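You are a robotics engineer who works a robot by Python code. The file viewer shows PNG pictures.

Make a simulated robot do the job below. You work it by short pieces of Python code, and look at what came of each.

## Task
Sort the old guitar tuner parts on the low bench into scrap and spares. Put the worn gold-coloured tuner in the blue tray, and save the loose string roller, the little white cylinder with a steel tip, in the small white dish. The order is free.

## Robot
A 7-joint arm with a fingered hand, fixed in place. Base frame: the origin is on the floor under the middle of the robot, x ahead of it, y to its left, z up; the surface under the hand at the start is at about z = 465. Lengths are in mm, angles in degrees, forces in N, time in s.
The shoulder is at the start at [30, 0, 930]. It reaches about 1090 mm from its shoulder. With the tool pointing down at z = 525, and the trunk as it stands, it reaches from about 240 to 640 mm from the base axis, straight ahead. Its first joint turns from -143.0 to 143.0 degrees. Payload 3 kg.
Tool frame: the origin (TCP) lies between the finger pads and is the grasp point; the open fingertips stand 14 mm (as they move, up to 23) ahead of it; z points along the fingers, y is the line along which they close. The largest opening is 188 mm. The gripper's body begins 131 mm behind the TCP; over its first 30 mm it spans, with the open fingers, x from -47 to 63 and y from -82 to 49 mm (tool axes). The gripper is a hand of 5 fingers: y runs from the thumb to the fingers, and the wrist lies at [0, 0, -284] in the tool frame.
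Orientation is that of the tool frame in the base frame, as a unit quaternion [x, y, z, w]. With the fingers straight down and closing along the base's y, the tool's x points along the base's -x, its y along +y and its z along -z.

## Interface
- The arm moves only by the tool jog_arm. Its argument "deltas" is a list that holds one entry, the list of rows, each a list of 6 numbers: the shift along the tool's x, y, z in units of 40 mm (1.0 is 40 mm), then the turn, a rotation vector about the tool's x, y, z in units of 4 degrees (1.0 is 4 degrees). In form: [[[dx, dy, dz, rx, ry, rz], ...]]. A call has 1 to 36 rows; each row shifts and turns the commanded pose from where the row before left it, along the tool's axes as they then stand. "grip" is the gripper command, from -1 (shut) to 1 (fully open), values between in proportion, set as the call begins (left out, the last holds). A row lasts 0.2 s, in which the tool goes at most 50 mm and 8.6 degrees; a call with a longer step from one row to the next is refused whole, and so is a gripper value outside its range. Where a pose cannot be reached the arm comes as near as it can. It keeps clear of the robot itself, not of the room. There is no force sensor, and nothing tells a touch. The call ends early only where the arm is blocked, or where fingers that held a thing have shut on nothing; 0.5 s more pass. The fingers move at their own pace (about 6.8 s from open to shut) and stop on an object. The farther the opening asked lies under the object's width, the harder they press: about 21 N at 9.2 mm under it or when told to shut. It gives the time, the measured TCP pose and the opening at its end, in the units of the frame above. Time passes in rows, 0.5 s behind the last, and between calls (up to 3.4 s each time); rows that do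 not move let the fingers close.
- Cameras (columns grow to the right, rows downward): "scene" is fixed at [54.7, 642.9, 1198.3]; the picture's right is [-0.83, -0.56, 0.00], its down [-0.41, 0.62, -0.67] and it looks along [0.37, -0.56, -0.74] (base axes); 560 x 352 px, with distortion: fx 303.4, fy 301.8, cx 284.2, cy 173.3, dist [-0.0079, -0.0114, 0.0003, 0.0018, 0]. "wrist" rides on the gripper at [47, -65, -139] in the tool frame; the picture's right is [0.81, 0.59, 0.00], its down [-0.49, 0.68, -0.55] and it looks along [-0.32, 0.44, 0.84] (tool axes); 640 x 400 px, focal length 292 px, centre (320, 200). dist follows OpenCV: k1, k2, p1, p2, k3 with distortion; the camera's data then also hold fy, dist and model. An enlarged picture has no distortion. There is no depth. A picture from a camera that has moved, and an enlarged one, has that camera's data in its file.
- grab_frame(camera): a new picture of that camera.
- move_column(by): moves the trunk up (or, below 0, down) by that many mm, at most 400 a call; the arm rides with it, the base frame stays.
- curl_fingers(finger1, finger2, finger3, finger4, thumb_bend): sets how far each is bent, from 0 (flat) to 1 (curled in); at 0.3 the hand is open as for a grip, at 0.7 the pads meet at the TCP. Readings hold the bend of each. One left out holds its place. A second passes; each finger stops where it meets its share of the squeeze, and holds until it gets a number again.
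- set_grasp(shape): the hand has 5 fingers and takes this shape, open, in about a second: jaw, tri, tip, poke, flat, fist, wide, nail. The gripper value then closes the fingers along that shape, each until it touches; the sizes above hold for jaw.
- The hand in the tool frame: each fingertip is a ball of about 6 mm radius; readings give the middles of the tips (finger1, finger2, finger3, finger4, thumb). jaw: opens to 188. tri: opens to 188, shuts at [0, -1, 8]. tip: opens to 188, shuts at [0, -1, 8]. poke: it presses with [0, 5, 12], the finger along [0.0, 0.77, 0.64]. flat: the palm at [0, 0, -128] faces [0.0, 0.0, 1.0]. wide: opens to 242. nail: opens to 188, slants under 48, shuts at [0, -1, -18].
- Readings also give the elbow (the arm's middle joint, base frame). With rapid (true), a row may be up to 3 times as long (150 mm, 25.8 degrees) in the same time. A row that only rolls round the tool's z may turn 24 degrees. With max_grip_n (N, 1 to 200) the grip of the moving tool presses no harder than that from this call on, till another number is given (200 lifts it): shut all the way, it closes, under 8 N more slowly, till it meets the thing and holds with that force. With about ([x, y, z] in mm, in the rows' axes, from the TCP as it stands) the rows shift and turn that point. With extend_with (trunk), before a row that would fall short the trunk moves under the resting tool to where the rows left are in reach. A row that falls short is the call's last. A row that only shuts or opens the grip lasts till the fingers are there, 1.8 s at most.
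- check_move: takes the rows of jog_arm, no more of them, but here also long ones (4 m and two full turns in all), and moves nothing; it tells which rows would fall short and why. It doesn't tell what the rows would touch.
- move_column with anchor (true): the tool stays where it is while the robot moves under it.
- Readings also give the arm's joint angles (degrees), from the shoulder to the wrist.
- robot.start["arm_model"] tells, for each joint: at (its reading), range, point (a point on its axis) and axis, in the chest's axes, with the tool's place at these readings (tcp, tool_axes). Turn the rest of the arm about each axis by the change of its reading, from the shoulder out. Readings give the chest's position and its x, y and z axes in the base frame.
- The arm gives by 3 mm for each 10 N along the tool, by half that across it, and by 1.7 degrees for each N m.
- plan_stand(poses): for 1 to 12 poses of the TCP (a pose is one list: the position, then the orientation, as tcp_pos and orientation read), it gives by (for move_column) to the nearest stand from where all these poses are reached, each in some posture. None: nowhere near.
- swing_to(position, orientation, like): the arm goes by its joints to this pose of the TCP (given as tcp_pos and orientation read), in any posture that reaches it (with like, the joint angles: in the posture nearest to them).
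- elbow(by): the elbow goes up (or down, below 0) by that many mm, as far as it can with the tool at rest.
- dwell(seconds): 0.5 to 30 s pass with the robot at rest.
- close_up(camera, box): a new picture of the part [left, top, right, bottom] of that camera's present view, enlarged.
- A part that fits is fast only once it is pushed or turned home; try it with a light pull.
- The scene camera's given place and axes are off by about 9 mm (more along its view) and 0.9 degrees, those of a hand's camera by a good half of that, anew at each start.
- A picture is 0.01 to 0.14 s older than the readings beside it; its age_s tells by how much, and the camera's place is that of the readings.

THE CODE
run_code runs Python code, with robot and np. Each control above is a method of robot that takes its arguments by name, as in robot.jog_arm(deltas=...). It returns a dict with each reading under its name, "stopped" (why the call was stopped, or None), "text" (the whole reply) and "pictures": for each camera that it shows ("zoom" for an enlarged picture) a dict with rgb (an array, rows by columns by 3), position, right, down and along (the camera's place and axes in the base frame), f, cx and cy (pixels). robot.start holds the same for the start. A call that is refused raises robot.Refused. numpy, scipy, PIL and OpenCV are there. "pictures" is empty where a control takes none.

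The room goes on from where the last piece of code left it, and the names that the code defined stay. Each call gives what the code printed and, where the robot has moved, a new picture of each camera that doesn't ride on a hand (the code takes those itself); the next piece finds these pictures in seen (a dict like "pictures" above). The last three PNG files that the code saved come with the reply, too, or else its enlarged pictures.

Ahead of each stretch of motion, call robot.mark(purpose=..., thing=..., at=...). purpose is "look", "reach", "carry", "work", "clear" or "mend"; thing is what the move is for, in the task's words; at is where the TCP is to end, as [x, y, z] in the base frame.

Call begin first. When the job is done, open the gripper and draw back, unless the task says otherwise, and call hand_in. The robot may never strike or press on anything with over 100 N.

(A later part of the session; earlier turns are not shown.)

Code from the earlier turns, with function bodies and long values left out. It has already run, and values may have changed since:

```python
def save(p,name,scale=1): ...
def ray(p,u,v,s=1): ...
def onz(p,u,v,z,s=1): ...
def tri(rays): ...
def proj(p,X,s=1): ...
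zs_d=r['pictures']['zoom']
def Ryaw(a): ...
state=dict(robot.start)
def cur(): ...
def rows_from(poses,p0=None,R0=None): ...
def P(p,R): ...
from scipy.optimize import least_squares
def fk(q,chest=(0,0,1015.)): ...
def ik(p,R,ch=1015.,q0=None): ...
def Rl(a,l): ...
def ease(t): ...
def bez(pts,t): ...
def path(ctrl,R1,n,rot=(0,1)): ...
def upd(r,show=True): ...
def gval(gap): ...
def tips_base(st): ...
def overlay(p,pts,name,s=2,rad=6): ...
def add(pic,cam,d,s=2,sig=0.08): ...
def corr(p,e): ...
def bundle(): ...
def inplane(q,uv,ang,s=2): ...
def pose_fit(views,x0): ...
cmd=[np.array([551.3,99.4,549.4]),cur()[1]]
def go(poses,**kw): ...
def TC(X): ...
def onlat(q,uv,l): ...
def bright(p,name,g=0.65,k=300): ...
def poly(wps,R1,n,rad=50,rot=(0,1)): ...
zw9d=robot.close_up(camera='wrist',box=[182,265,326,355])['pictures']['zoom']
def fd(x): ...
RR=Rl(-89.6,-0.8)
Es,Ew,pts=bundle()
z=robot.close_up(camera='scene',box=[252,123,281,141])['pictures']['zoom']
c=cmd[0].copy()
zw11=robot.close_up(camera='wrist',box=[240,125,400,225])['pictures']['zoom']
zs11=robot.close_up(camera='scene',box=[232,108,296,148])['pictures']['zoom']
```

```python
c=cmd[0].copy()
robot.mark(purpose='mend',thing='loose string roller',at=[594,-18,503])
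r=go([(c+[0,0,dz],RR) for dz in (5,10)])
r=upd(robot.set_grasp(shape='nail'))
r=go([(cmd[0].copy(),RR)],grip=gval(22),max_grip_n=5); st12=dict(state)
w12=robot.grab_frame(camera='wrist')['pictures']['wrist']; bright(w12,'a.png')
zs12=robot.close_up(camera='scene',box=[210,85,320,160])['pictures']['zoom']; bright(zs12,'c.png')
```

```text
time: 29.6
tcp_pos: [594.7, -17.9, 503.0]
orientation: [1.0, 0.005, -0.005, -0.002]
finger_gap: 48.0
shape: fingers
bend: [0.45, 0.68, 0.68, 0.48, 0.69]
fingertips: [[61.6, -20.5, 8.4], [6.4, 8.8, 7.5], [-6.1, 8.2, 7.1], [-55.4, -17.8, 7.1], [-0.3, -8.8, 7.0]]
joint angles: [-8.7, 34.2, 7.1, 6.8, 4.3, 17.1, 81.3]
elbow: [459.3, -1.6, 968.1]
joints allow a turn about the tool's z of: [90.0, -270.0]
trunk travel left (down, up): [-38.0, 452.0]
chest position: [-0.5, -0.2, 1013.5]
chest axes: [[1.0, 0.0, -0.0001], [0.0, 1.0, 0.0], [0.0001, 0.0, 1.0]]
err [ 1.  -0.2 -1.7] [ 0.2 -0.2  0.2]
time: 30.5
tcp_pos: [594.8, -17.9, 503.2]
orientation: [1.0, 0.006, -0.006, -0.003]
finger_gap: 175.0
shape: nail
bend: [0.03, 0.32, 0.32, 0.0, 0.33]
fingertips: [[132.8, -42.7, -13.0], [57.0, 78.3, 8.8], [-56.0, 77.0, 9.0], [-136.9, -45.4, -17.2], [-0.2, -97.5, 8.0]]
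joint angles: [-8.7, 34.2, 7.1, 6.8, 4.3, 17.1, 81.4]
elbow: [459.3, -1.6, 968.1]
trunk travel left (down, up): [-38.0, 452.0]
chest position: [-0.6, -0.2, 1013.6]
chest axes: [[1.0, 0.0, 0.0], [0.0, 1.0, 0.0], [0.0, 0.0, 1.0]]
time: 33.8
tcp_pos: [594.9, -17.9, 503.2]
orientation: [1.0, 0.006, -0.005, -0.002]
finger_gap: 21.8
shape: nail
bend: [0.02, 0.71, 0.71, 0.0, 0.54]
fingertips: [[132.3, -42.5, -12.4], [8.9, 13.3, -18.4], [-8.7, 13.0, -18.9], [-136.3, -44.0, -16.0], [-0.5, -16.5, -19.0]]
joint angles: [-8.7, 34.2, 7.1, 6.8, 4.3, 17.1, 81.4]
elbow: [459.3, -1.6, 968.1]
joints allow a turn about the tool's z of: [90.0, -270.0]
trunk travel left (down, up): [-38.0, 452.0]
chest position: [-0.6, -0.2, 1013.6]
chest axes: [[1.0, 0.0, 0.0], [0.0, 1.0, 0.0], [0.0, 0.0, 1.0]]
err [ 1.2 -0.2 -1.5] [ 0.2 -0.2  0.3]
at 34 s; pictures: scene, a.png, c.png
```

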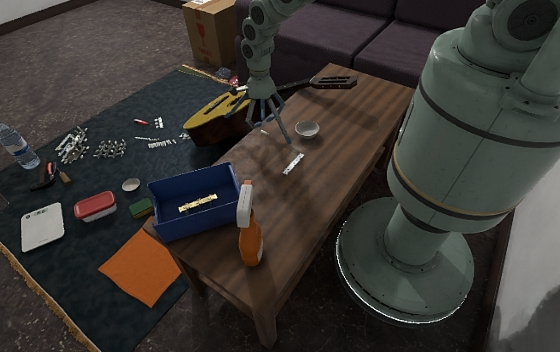

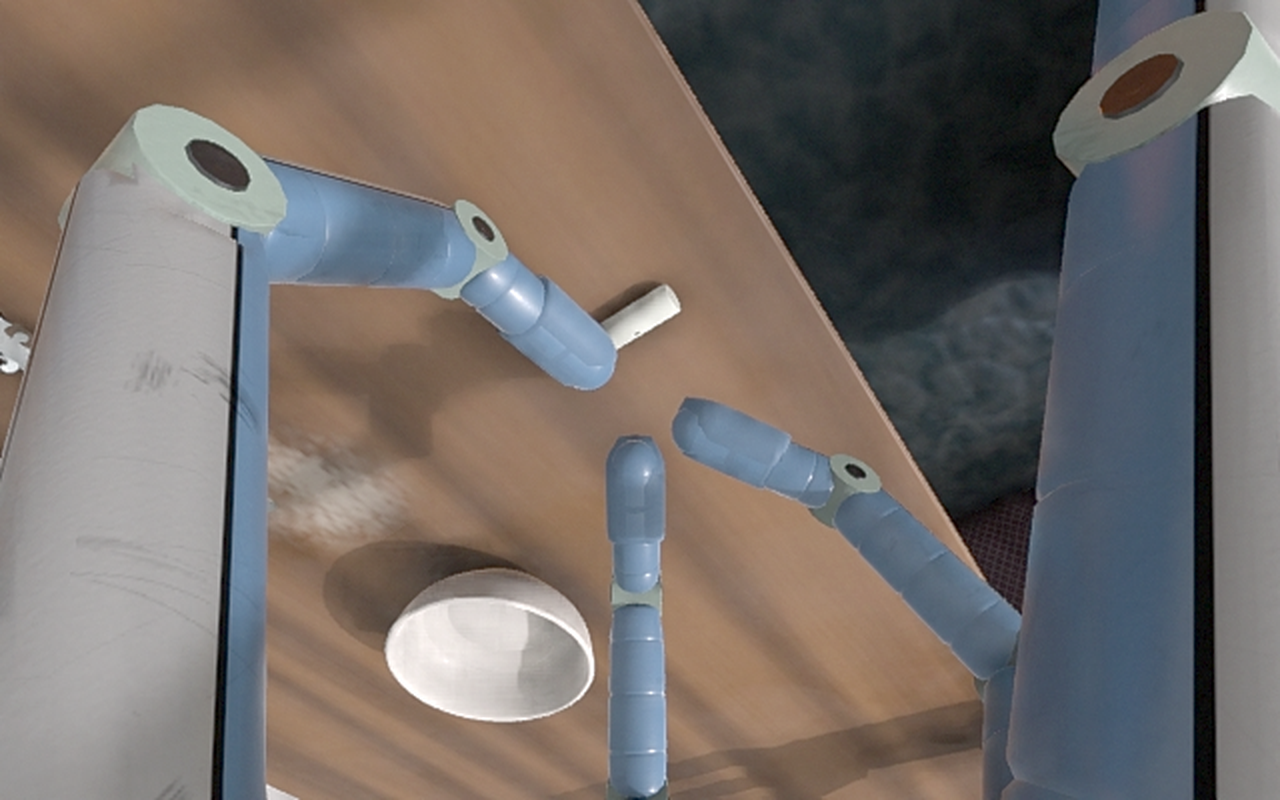

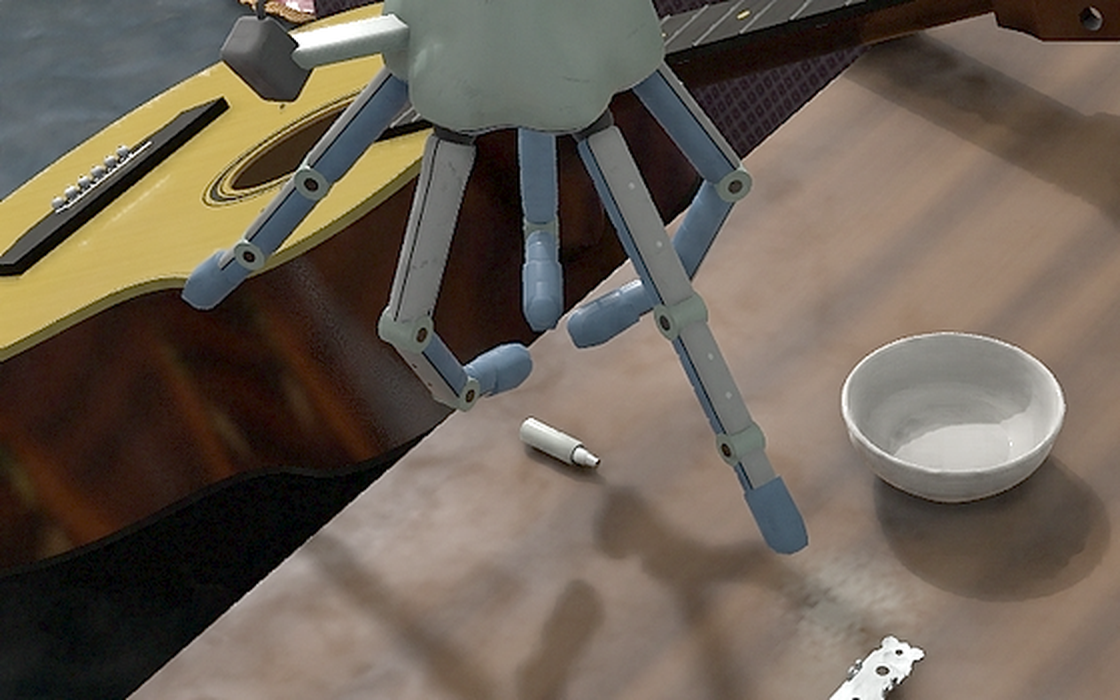

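```python
zw12=robot.close_up(camera='wrist',box=[240,125,400,225])['pictures']['zoom']; bright(zw12,'a.png',0.85,270)
zs12r=robot.close_up(camera='scene',box=[250,120,282,142])['pictures']['zoom']; save(zs12r,'b.png',2)
qs=corr(zs12,Es)
for uv in [(735,185),(648,298),(585,328)]: print('f3',inplane(qs,uv,126))
RN=Rl(-89.6,-1.8)
print(robot.check_move(deltas=[rows_from([((593.7,-17.7,480),RN),((593.7,-17.7,460),RN),((593.7,-17.7,452),RN)],*cmd)])['text'])
```

```text
f3 [ 77.6 -69.1]
f3 [ 42.  -27.1]
f3 [ 16.5 -20.1]
would fall short: row 2, 3 (row 2: joint 2 at its end (1 is at the shoulder); short by 6.0 mm and 0.0 degrees; no clear posture reaches the last pose from here; it does with the tool turned by [11.0, -11.0, 0.0] degrees about the base axes; with extend_with the robot looks for a place from which the rows are in reach)
fingertips at the last pose, as now bent (base frame): [[727.0, 26.0, 459.0], [604.0, -31.0, 469.0], [586.0, -31.0, 470.0], [459.0, 25.0, 471.0], [595.0, -1.0, 470.0]]
at 34 s; pictures: scene, a.png, b.png
```

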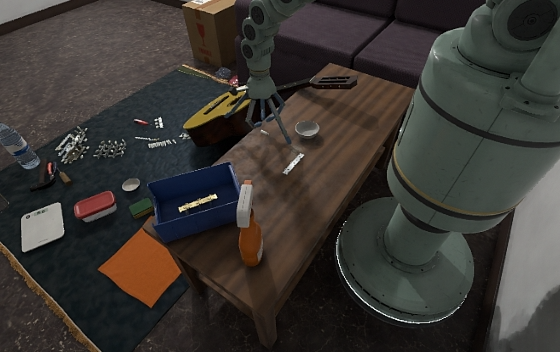

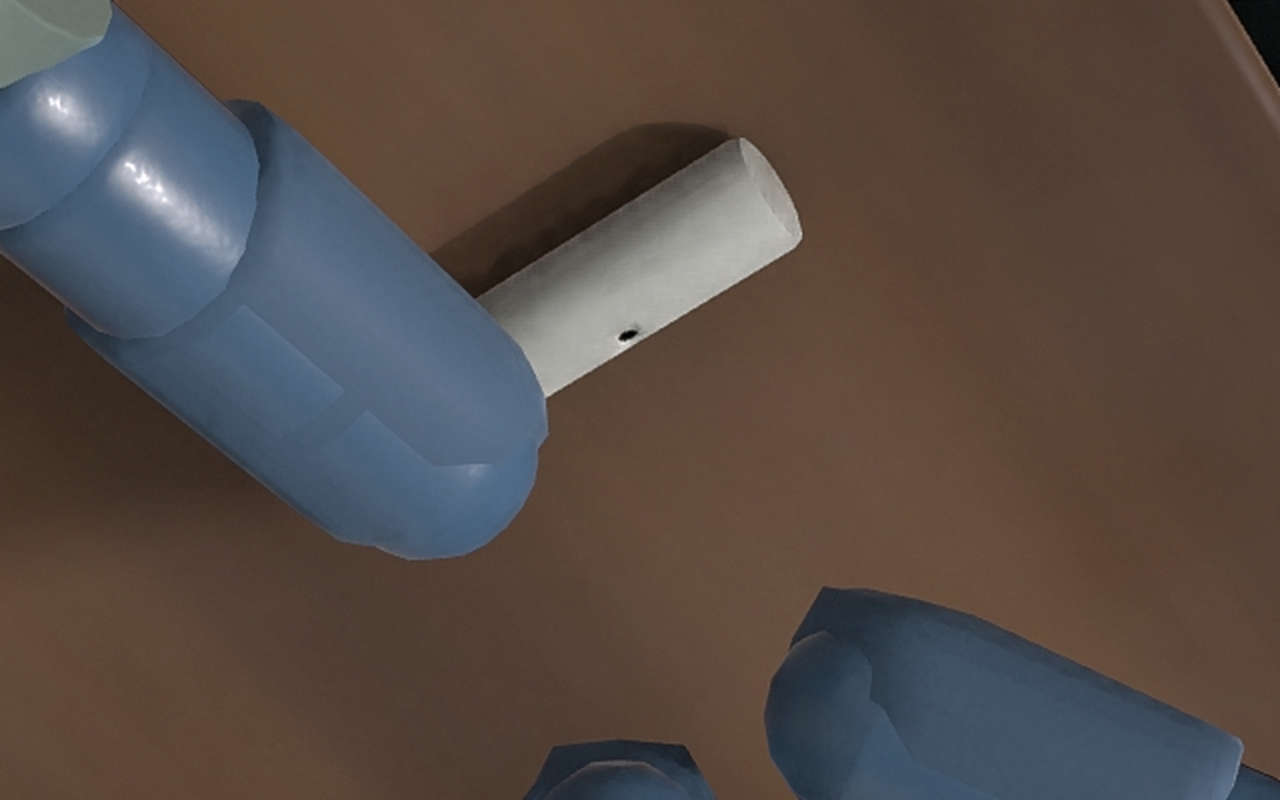

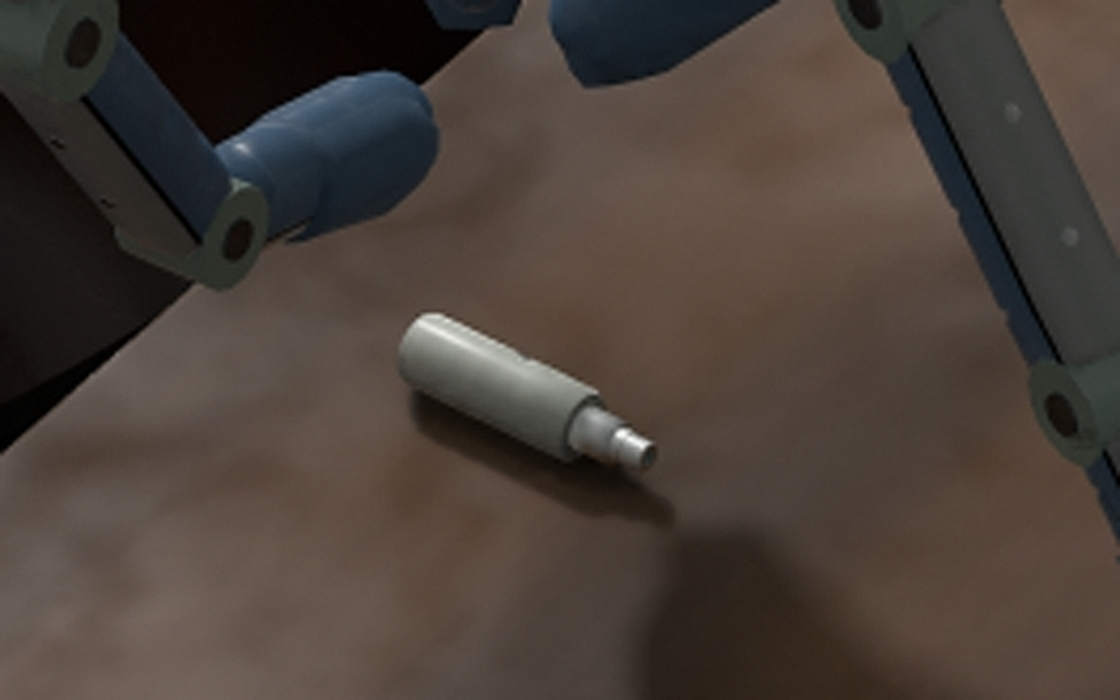

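```python
q=corr(zs12r,Es); e_,s_,t_=[onz(q,*uv,472.4,2) for uv in ((418,346),(581,427),(647,456))]; print(e_,s_,t_)
ang=np.degrees(np.arctan2(*(e_-t_)[[1,0]])); mid=(e_+s_)/2; print(ang,mid)
robot.mark(purpose='mend',thing='loose string roller',at=[594,-18,455])
p_before=cur()[0]
r=upd(robot.move_column(by=-30))
cmd[0]=cmd[0]+[0,0,-30]
RN=Rl(-90+ang*0.8,-1.8)
print('offset',cur()[0]-cmd[0])
tgt=np.array([mid[0]-1.6,mid[1],458.5-(cur()[0]-cmd[0])[2]])
ps=poly([tgt],RN,4)
print(robot.check_move(deltas=[rows_from(ps+[(tgt-[0,0,6],RN)],*cmd)])['text'])
r=go(ps); st13=dict(state)
zw13=robot.close_up(camera='wrist',box=[240,155,400,255])['pictures']['zoom']; bright(zw13,'a.png',0.85,270)
zs13=robot.close_up(camera='scene',box=[232,105,312,165])['pictures']['zoom']; bright(zs13,'b.png')
z=robot.close_up(camera='scene',box=[250,123,282,143])['pictures']['zoom']; bright(z,'c.png')
```

```text
[607.3 -18.4 472.4] [581.9 -17.4 472.4] [572.1 -17.6 472.4]
-1.2120884642420215 [594.6 -17.9 472.4]
time: 34.8
tcp_pos: [594.0, -18.2, 472.6]
orientation: [1.0, 0.006, -0.005, -0.002]
finger_gap: 22.1
shape: nail
bend: [0.01, 0.71, 0.71, 0.0, 0.54]
fingertips: [[133.3, -42.7, -12.8], [10.8, 14.6, -18.6], [-10.1, 13.7, -20.2], [-136.6, -44.0, -17.3], [0.3, -17.3, -18.0]]
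joint angles: [-8.8, 34.1, 7.2, 6.8, 4.3, 17.1, 81.3]
elbow: [457.9, -1.4, 941.1]
trunk travel left (down, up): [-8.0, 482.0]
chest position: [0.0, -0.1, 984.1]
chest axes: [[1.0, 0.0, 0.0], [0.0, 1.0, -0.0001], [0.0, 0.0001, 1.0]]
offset [ 0.3 -0.5 -2.1]
every row is in reach
fingertips at the last pose, as now bent (base frame): [[728.0, 22.0, 464.0], [604.0, -33.0, 471.0], [584.0, -32.0, 472.0], [458.0, 28.0, 474.0], [595.0, -1.0, 471.0]]
time: 36.0
tcp_pos: [593.6, -19.5, 459.3]
orientation: [1.0, -0.006, -0.015, -0.003]
finger_gap: 22.1
shape: nail
bend: [0.0, 0.71, 0.71, 0.0, 0.54]
fingertips: [[136.8, -44.0, -17.2], [10.8, 14.6, -18.6], [-10.1, 13.7, -20.2], [-136.6, -44.0, -17.3], [0.3, -17.3, -18.0]]
joint angles: [-8.8, 35.7, 7.1, 5.0, 5.3, 18.5, 82.8]
elbow: [456.5, 0.7, 919.5]
joints allow a turn about the tool's z of: [90.0, -270.0]
trunk travel left (down, up): [-8.0, 482.0]
chest position: [0.0, -0.2, 984.1]
chest axes: [[1.0, 0.0, 0.0], [0.0, 1.0, 0.0], [0.0, 0.0, 1.0]]
err [ 0.6 -1.6 -1.3] [ 0.3 -0.1  0.3]
at 36 s; pictures: scene, a.png, b.png, c.png
```

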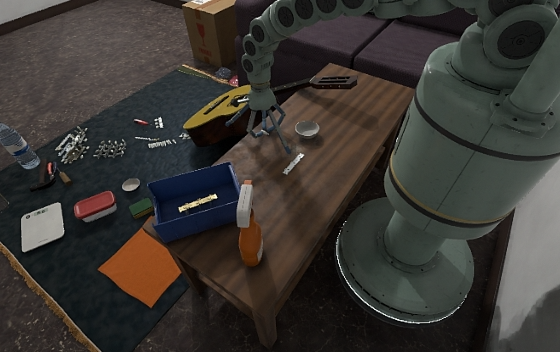

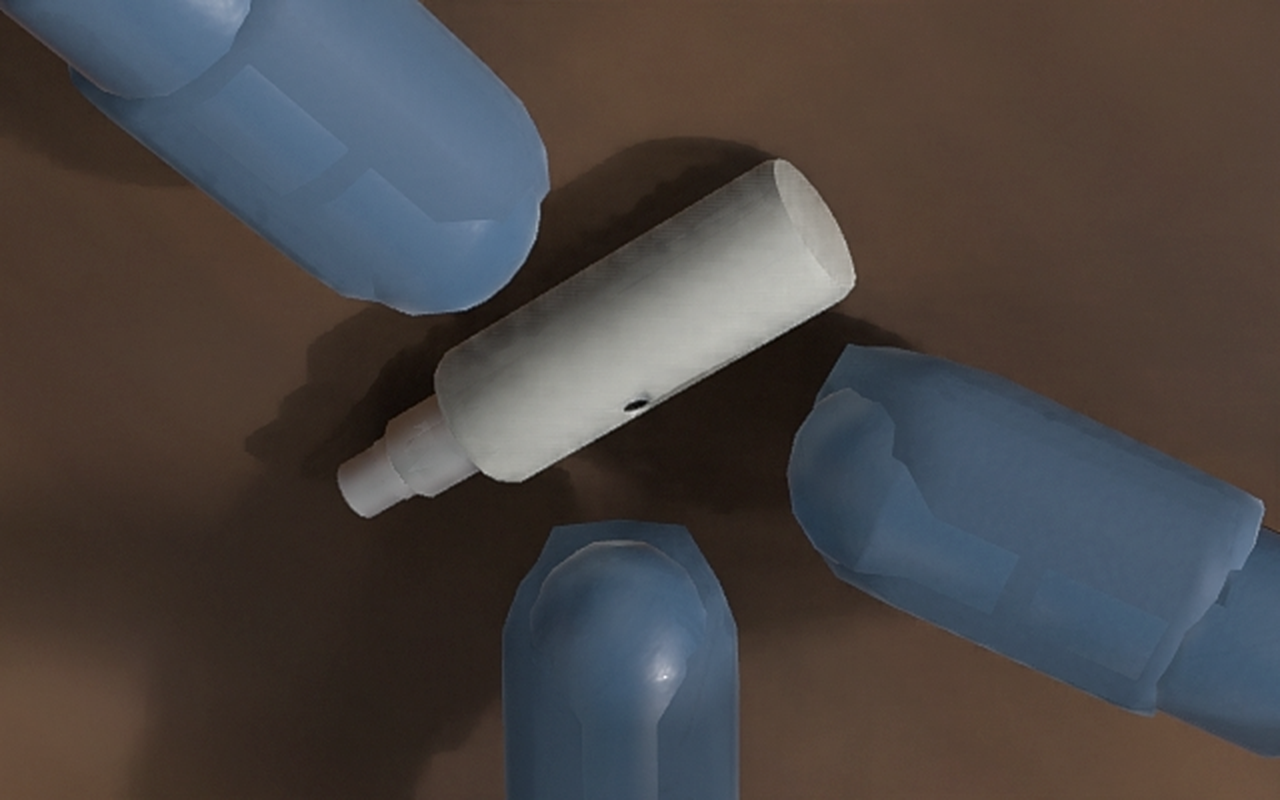

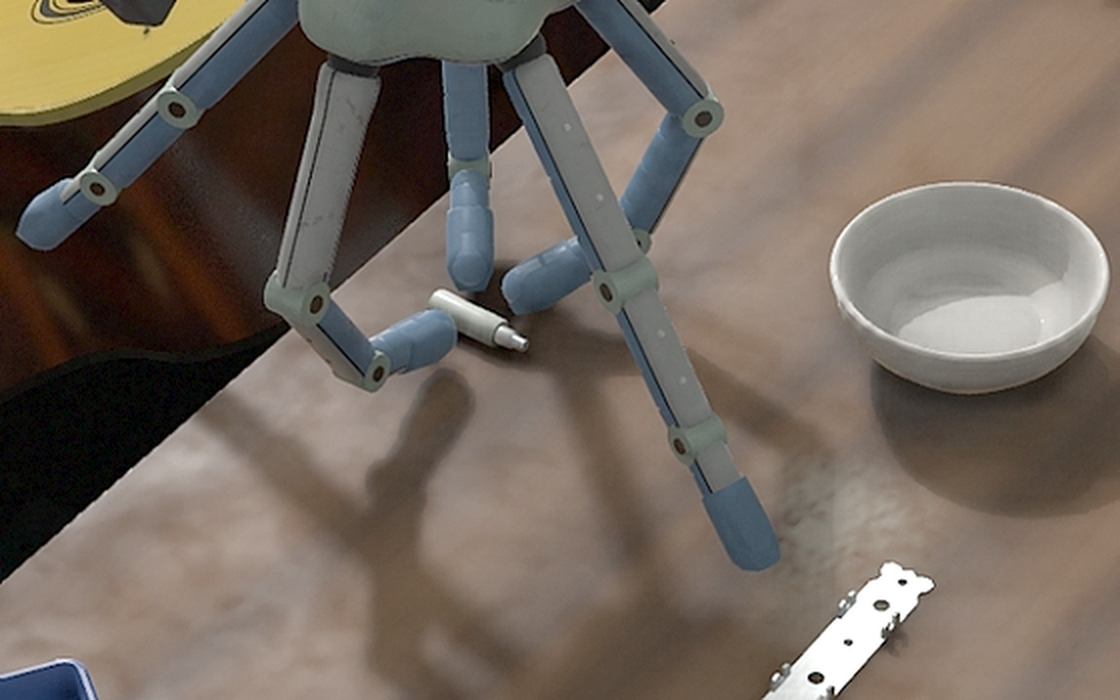

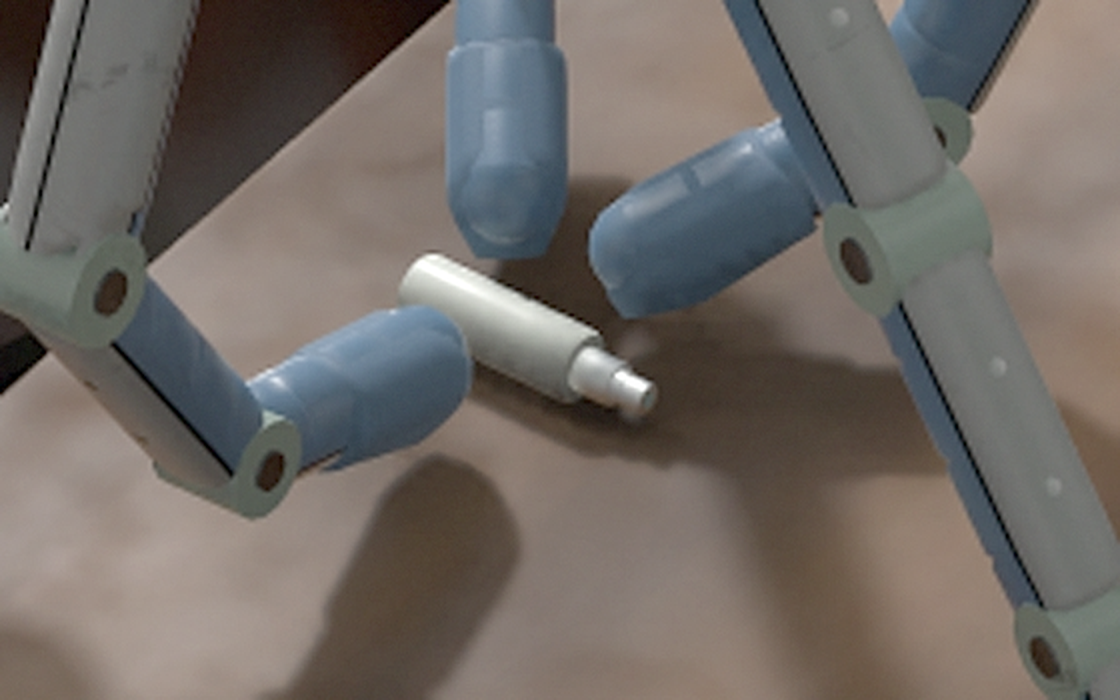

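```python
q=corr(zw13,Ew); p,R=cur()
for uv in [(357,492),(482,417),(815,226)]: X=onz(q,*uv,472,2); print(X,R.inv().apply(X-p))
c=cmd[0].copy()
r=go([(c+[0.2,0.5,-3.5],RN),(c+[0.3,0.8,-6],RN)]); st14=dict(state)
zw14=robot.close_up(camera='wrist',box=[240,155,400,255])['pictures']['zoom']; bright(zw14,'a.png',0.85,270)
zs14=robot.close_up(camera='scene',box=[232,105,312,165])['pictures']['zoom']; bright(zs14,'b.png')
z=robot.close_up(camera='scene',box=[250,123,282,143])['pictures']['zoom']; bright(z,'c.png')
```

```text
[571.3 -18.6 472. ] [-22.6  -0.7 -12. ]
[581.7 -18.8 472. ] [-12.3  -0.7 -12.3]
[606.7 -19.7 472. ] [ 12.7  -0.1 -13.1]
time: 36.6
tcp_pos: [596.4, -18.2, 453.7]
orientation: [1.0, -0.006, -0.014, -0.003]
finger_gap: 22.1
shape: nail
bend: [0.0, 0.71, 0.71, 0.0, 0.54]
fingertips: [[136.8, -44.0, -17.2], [10.8, 14.6, -18.6], [-10.1, 13.7, -20.2], [-136.6, -44.0, -17.3], [0.3, -17.3, -18.0]]
joint angles: [-8.7, 36.2, 6.9, 4.3, 5.6, 18.7, 83.0]
elbow: [455.1, -0.9, 912.5]
joints allow a turn about the tool's z of: [90.0, -270.0]
trunk travel left (down, up): [-8.0, 482.0]
chest position: [0.0, -0.2, 984.1]
chest axes: [[1.0, 0.0, 0.0], [0.0, 1.0, 0.0], [0.0, 0.0, 1.0]]
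err [ 3.1 -1.1 -0.9] [ 0.3 -0.2  0.3]
at 37 s; pictures: scene, a.png, b.png, c.png
```

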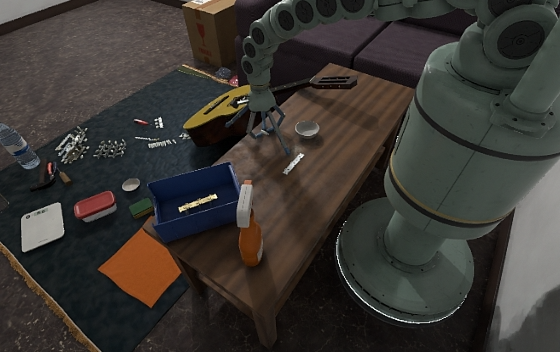

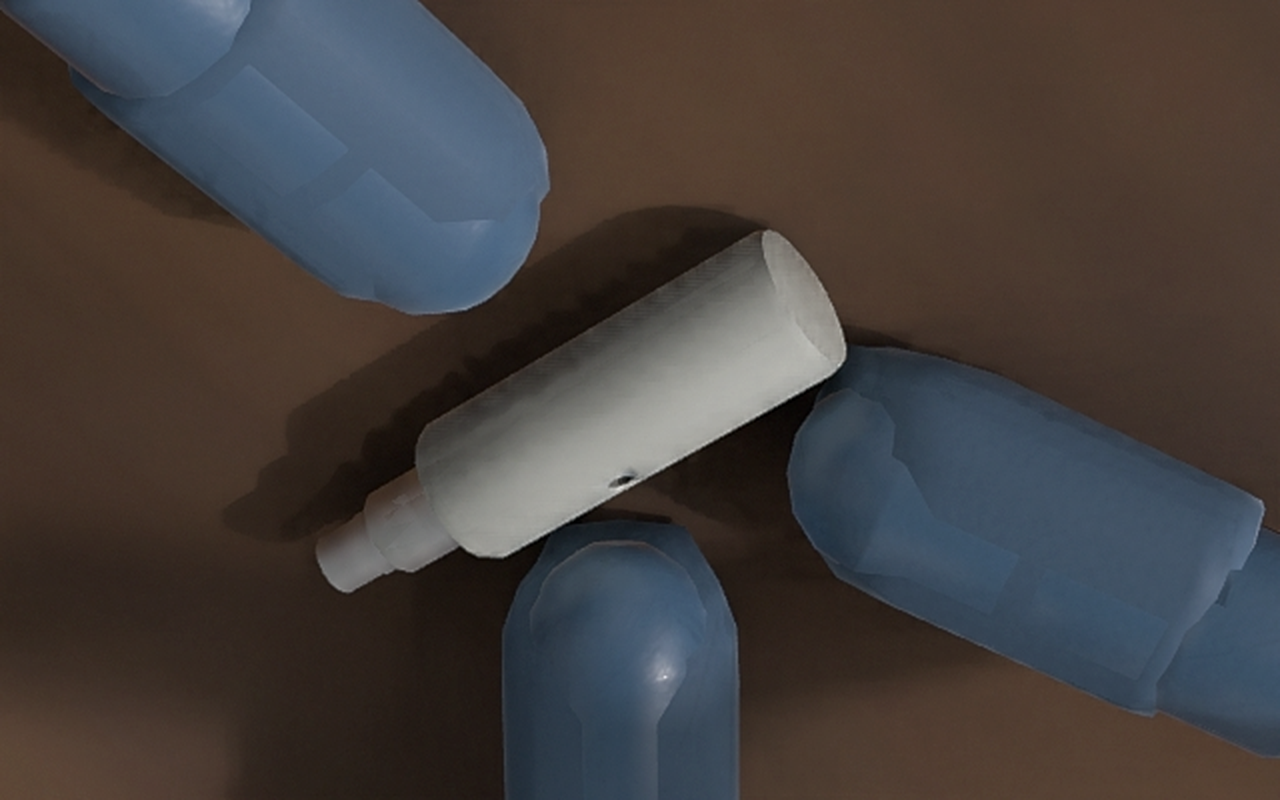

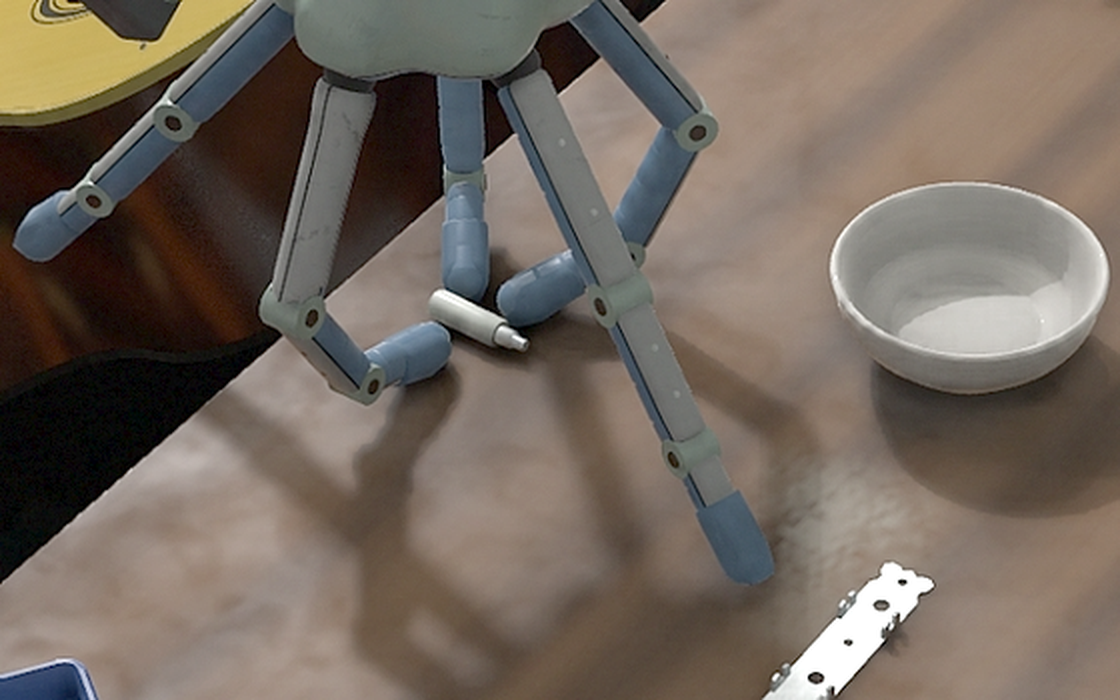

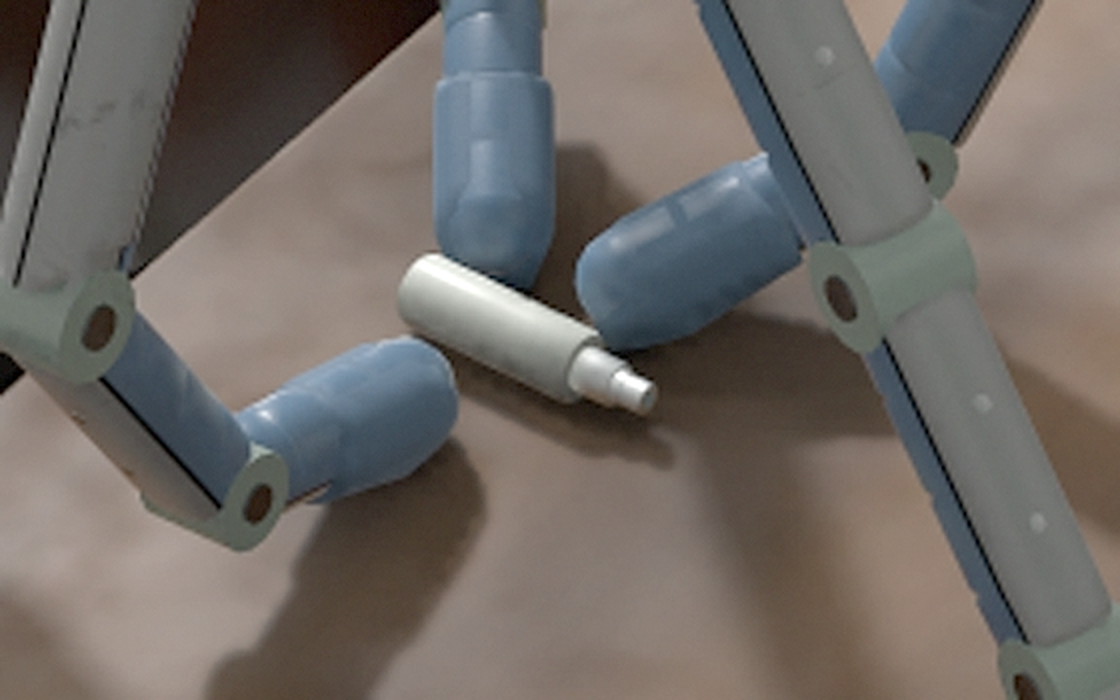

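```python
c=cmd[0].copy()
r=go([(c+[-0.8,-0.3,-1.6],RN)])
zz=robot.close_up(camera='wrist',box=[240,155,400,255])['pictures']['zoom']; bright(zz,'a.png',0.85,270)
r=go([(cmd[0].copy(),RN)],grip=-1,max_grip_n=5); st15=dict(state)
zw15=robot.close_up(camera='wrist',box=[240,155,400,255])['pictures']['zoom']; bright(zw15,'b.png',0.85,270)
z=robot.close_up(camera='scene',box=[250,123,282,143])['pictures']['zoom']; bright(z,'c.png')
```

```text
time: 37.2
tcp_pos: [593.0, -17.3, 451.5]
orientation: [1.0, -0.006, -0.013, -0.003]
finger_gap: 22.1
shape: nail
bend: [0.0, 0.71, 0.71, 0.0, 0.54]
fingertips: [[136.8, -44.0, -17.2], [10.3, 14.0, -19.0], [-10.1, 13.7, -20.2], [-136.6, -44.0, -17.3], [0.0, -16.7, -19.6]]
joint angles: [-8.8, 36.2, 6.9, 4.6, 5.6, 18.5, 83.0]
elbow: [453.8, -0.8, 914.8]
joints allow a turn about the tool's z of: [90.0, -270.0]
trunk travel left (down, up): [-8.0, 482.0]
chest position: [-0.1, -0.2, 984.1]
chest axes: [[1.0, 0.0, 0.0001], [0.0, 1.0, 0.0], [-0.0001, 0.0, 1.0]]
err [ 0.5  0.1 -1.5] [ 0.3 -0.3  0.3]
time: 38.7
tcp_pos: [593.1, -16.1, 453.5]
orientation: [1.0, -0.006, -0.017, -0.005]
finger_gap: 7.4
shape: nail
bend: [0.1, 0.73, 0.73, 0.04, 0.57]
fingertips: [[123.2, -40.3, -5.1], [5.5, 7.0, -18.9], [-5.2, 6.2, -19.4], [-129.3, -42.0, -10.8], [0.5, -9.9, -18.9]]
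joint angles: [-8.5, 36.4, 6.8, 4.0, 5.8, 19.1, 82.9]
elbow: [455.6, -1.2, 911.8]
joints allow a turn about the tool's z of: [90.0, -270.0]
trunk travel left (down, up): [-8.0, 482.0]
chest position: [-0.1, -0.2, 984.1]
chest axes: [[1.0, 0.0, 0.0001], [0.0, 1.0, 0.0], [-0.0001, 0.0, 1.0]]
err [0.6 1.3 0.5] [0.6 0.1 0.3]
at 39 s; pictures: scene, a.png, b.png, c.png
```

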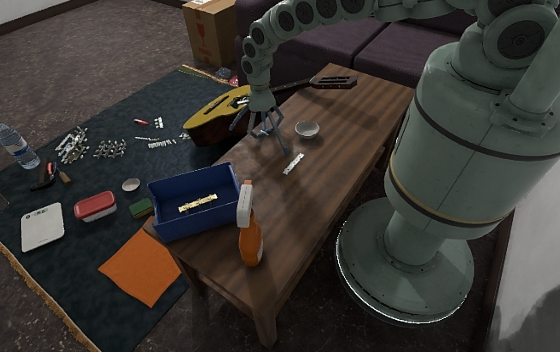

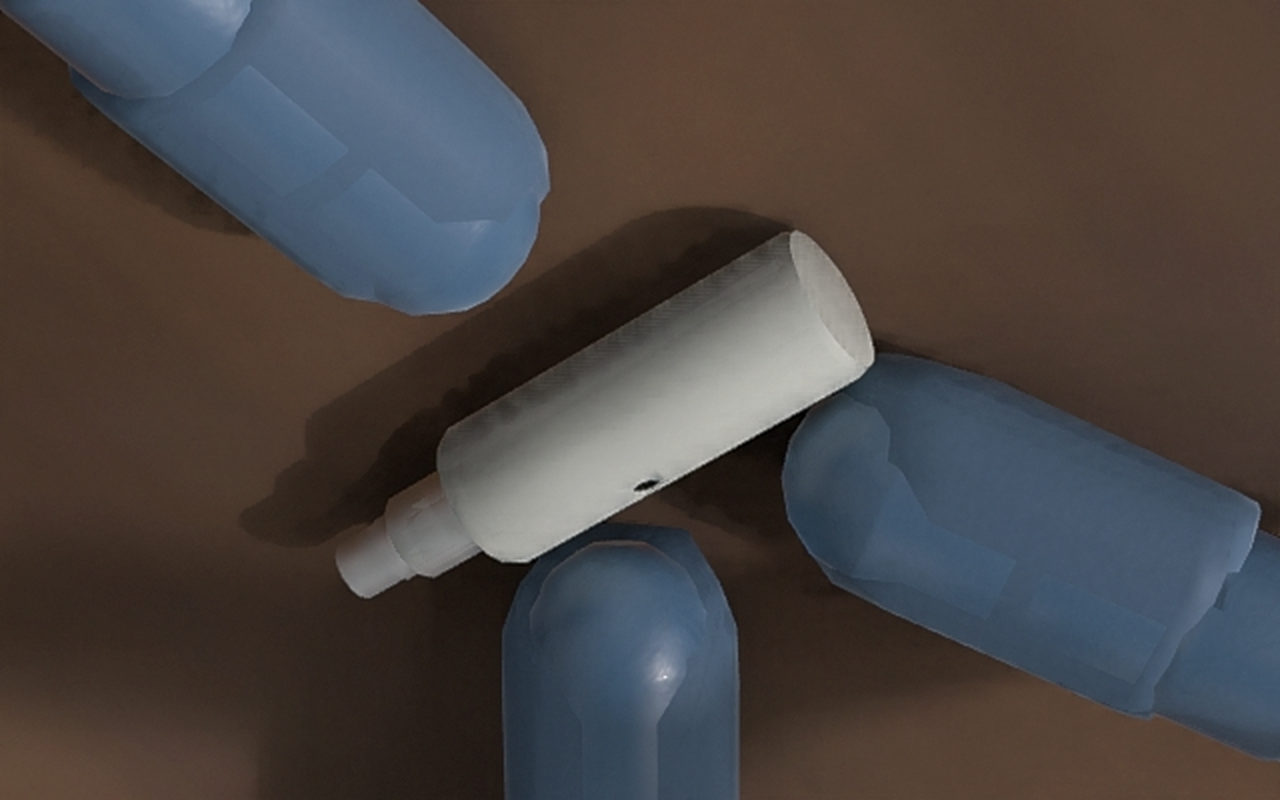

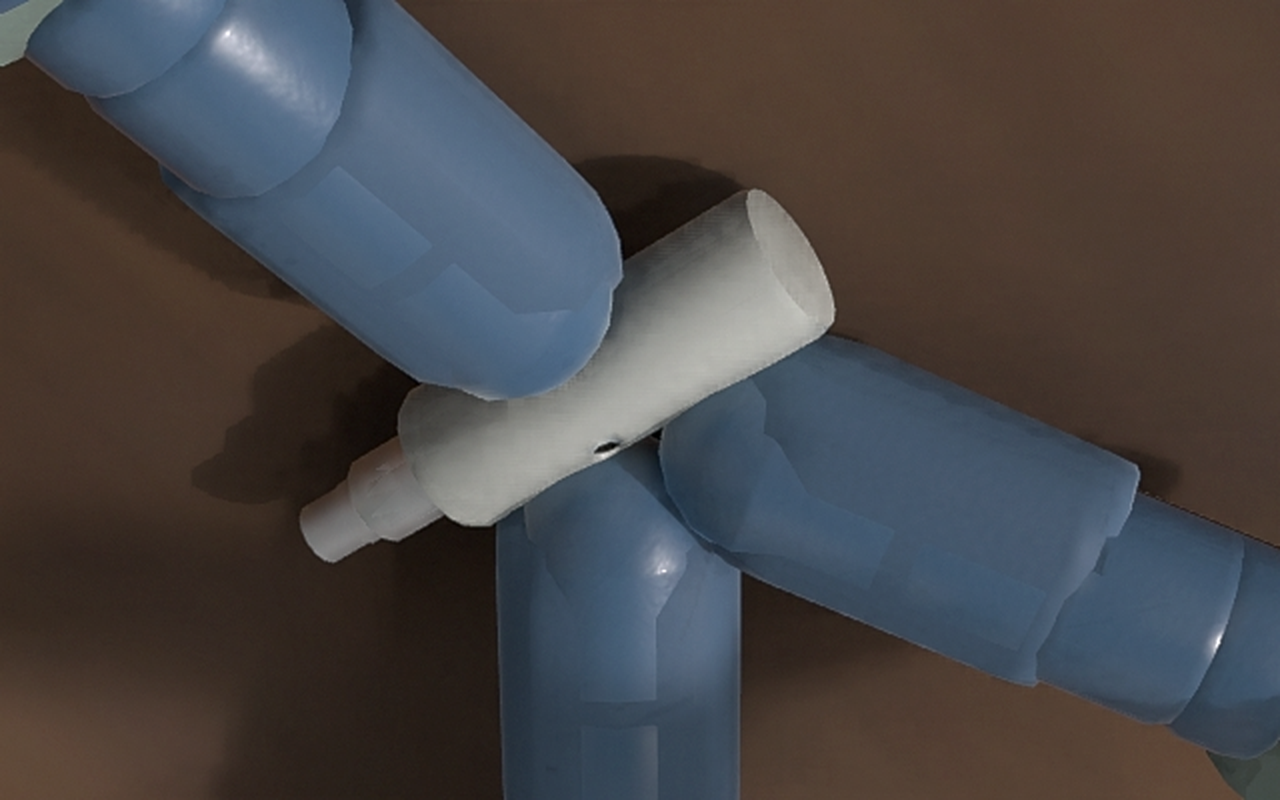

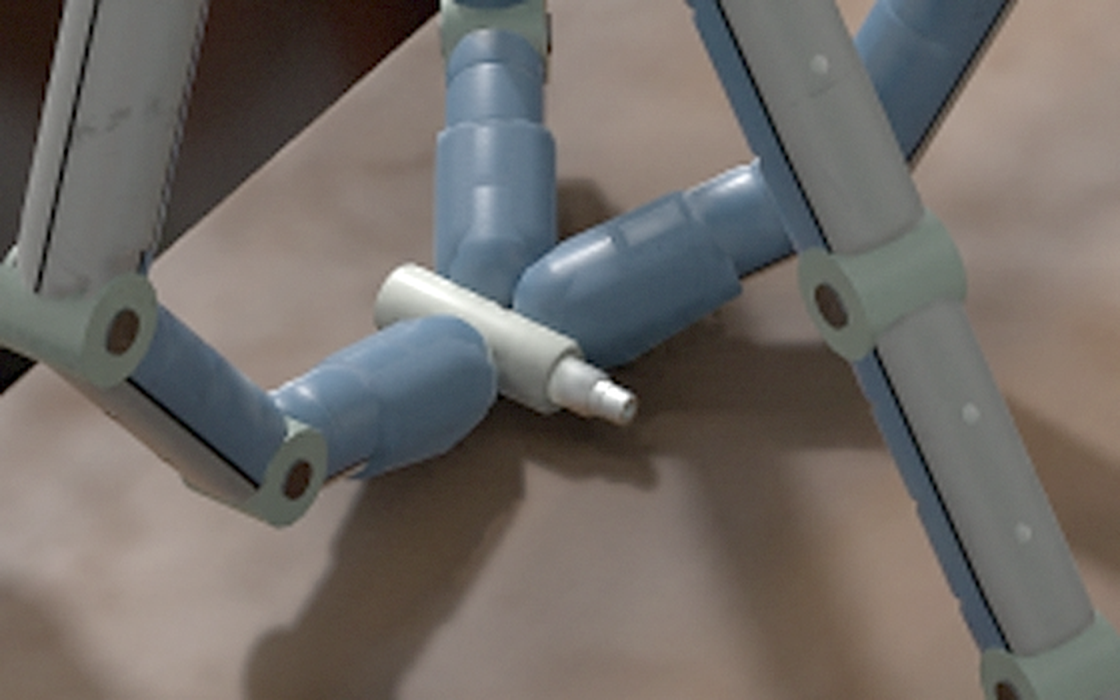

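```python
c=cmd[0].copy()
robot.mark(purpose='carry',thing='loose string roller',at=[462,-100,480])
r=go([(c+[0,0,dz],RN) for dz in (6,14,22)]); st16=dict(state)
zw16=robot.close_up(camera='wrist',box=[240,155,400,255])['pictures']['zoom']; bright(zw16,'a.png',0.85,270)
zs16=robot.close_up(camera='scene',box=[225,95,325,165])['pictures']['zoom']; bright(zs16,'b.png')
zs16b=robot.close_up(camera='scene',box=[246,113,286,138])['pictures']['zoom']; bright(zs16b,'c.png')
```

```text
time: 39.8
tcp_pos: [592.2, -17.7, 473.0]
orientation: [1.0, -0.004, -0.013, -0.003]
finger_gap: 6.8
shape: nail
bend: [0.2, 0.73, 0.73, 0.14, 0.57]
fingertips: [[108.9, -35.1, 1.7], [5.5, 7.0, -18.9], [-5.2, 6.2, -19.4], [-116.4, -37.9, -0.6], [0.5, -9.9, -18.9]]
joint angles: [-9.3, 34.4, 7.5, 6.3, 4.6, 17.8, 82.5]
elbow: [458.6, 0.2, 936.8]
joints allow a turn about the tool's z of: [90.0, -270.0]
trunk travel left (down, up): [-8.0, 482.0]
chest position: [0.0, -0.2, 984.1]
chest axes: [[1.0, 0.0, 0.0], [0.0, 1.0, 0.0], [0.0, 0.0, 1.0]]
err [-0.3 -0.3 -2. ] [ 0.3 -0.3  0.5]
at 40 s; pictures: scene, a.png, b.png, c.png
```

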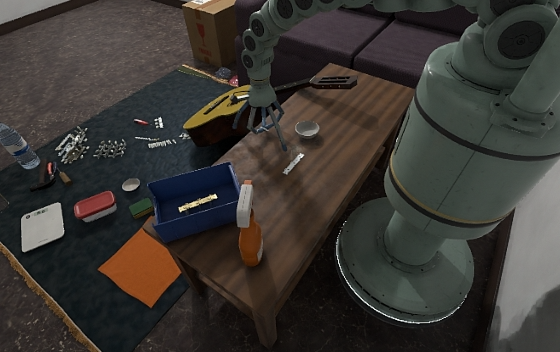

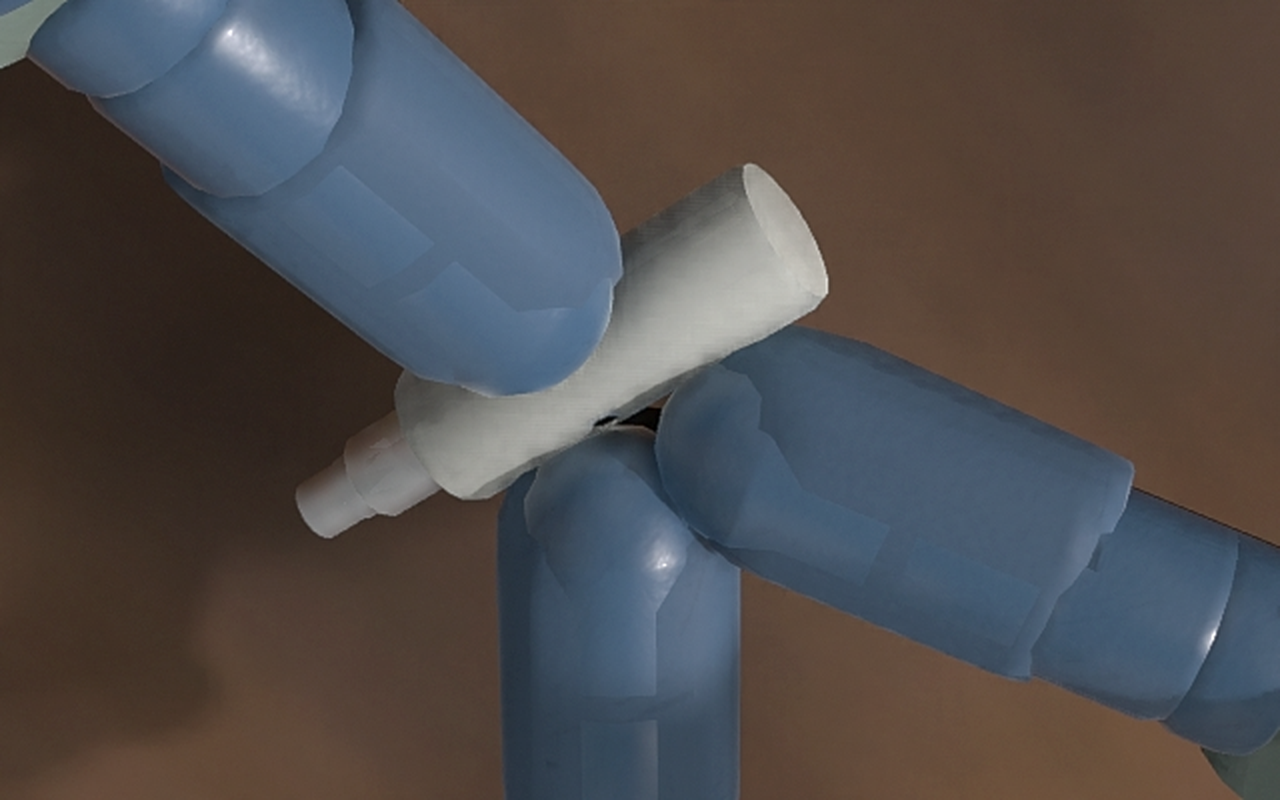

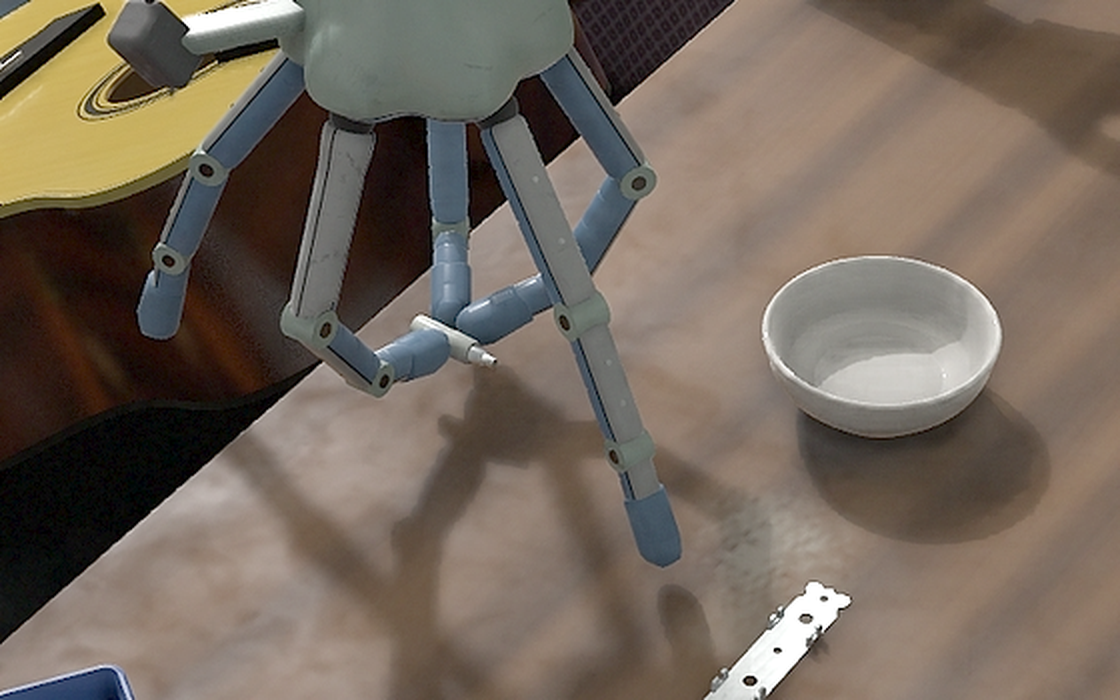

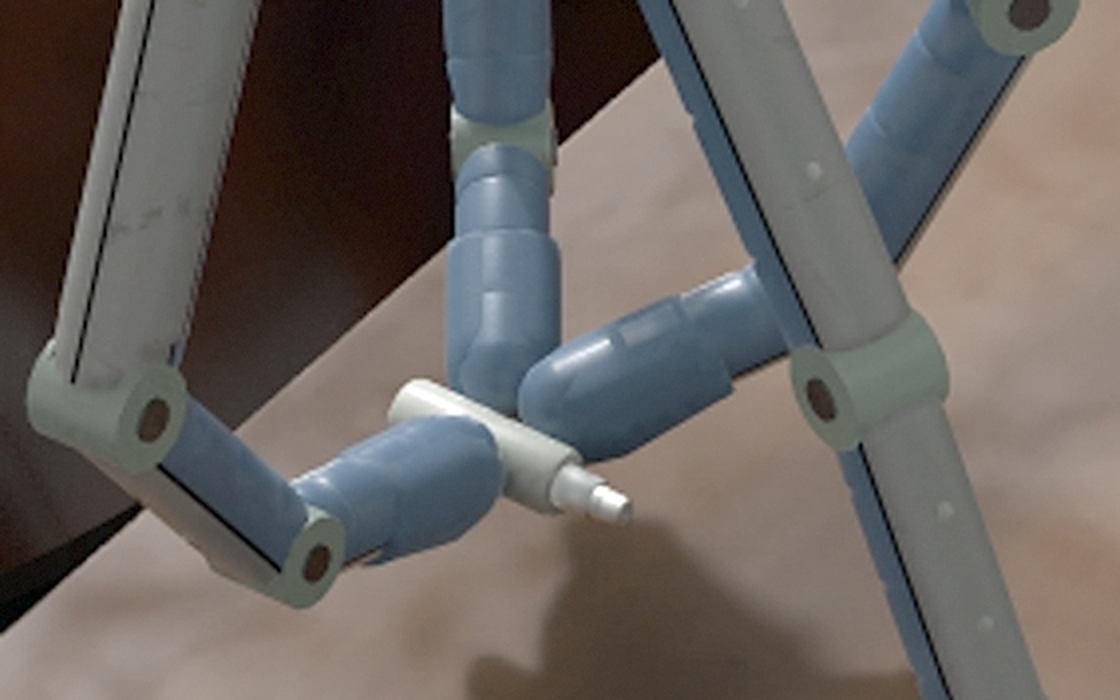

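```python
qd=corr(zw9d,Ew); qsd=corr(zs_d,Es)
s=least_squares(fd,[455,-100,500,40]); dish=s.x; print('dish rim',dish,np.abs(s.fun).max())
RD=Rl(-91,0)
off=np.array([0.3,-0.5,-1.5])
tD=np.array([dish[0]+3,dish[1]-1,483.0])-off
ps=poly([cmd[0]+[-8,-5,38],tD+[12,8,28],tD],RD,10,rad=25,rot=(0.1,0.9))
for i,(p,R) in enumerate(ps):
    t=0.2*(i+1)+0.3; r4=100-235*(0.14+0.095*t-0.3); r4=min(r4,122); r1=min(114,100-235*(0.2+0.095*t-0.3))
    f4=p+R.apply([-.951*r4,-.309*r4,8]); f1=p+R.apply([.951*r1,-.309*r1,8])
    print(p,np.linalg.norm(p[:2]-dish[:2]).round(),'f4',np.linalg.norm(f4[:2]-dish[:2]).round(),f4[2].round(),'f1',np.linalg.norm(f1[:2]-dish[:2]).round(),f1[2].round())
print(robot.check_move(deltas=[rows_from(ps,*cmd)])['text'])
z=robot.close_up(camera='scene',box=[225,95,325,165])['pictures']['zoom']; bright(z,'b.png')
```

```text
dish rim [462.4 -99.4 497.5  40.9] 0.6666233173974803
[591.4 -18.1 480.1] 152.0 f4 122.0 476.0 f1 262.0 469.0
[588.5 -19.9 493.9] 149.0 f4 120.0 489.0 f1 254.0 483.0
[576.7 -27.5 508.4] 135.0 f4 110.0 503.0 f1 236.0 498.0
[555.7 -41.  512.8] 110.0 f4 96.0 507.0 f1 207.0 503.0
[532.5 -56.1 512.8] 82.0 f4 85.0 506.0 f1 175.0 503.0
[509.2 -71.2 512.6] 55.0 f4 81.0 506.0 f1 144.0 504.0
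[487.9 -85.  511.5] 29.0 f4 83.0 504.0 f1 114.0 503.0
[472.8 -94.8 501.7] 11.0 f4 87.0 494.0 f1 92.0 494.0
[467.1 -98.6 489.2] 5.0 f4 87.0 481.0 f1 81.0 481.0
[465.1 -99.9 484.5] 3.0 f4 84.0 476.0 f1 75.0 476.0
every row is in reach
fingertips at the last pose, as now bent (base frame): [[575.0, -68.0, 481.0], [471.0, -108.0, 501.0], [461.0, -108.0, 501.0], [350.0, -61.0, 483.0], [466.0, -91.0, 501.0]]
at 40 s; pictures: scene, b.png
```

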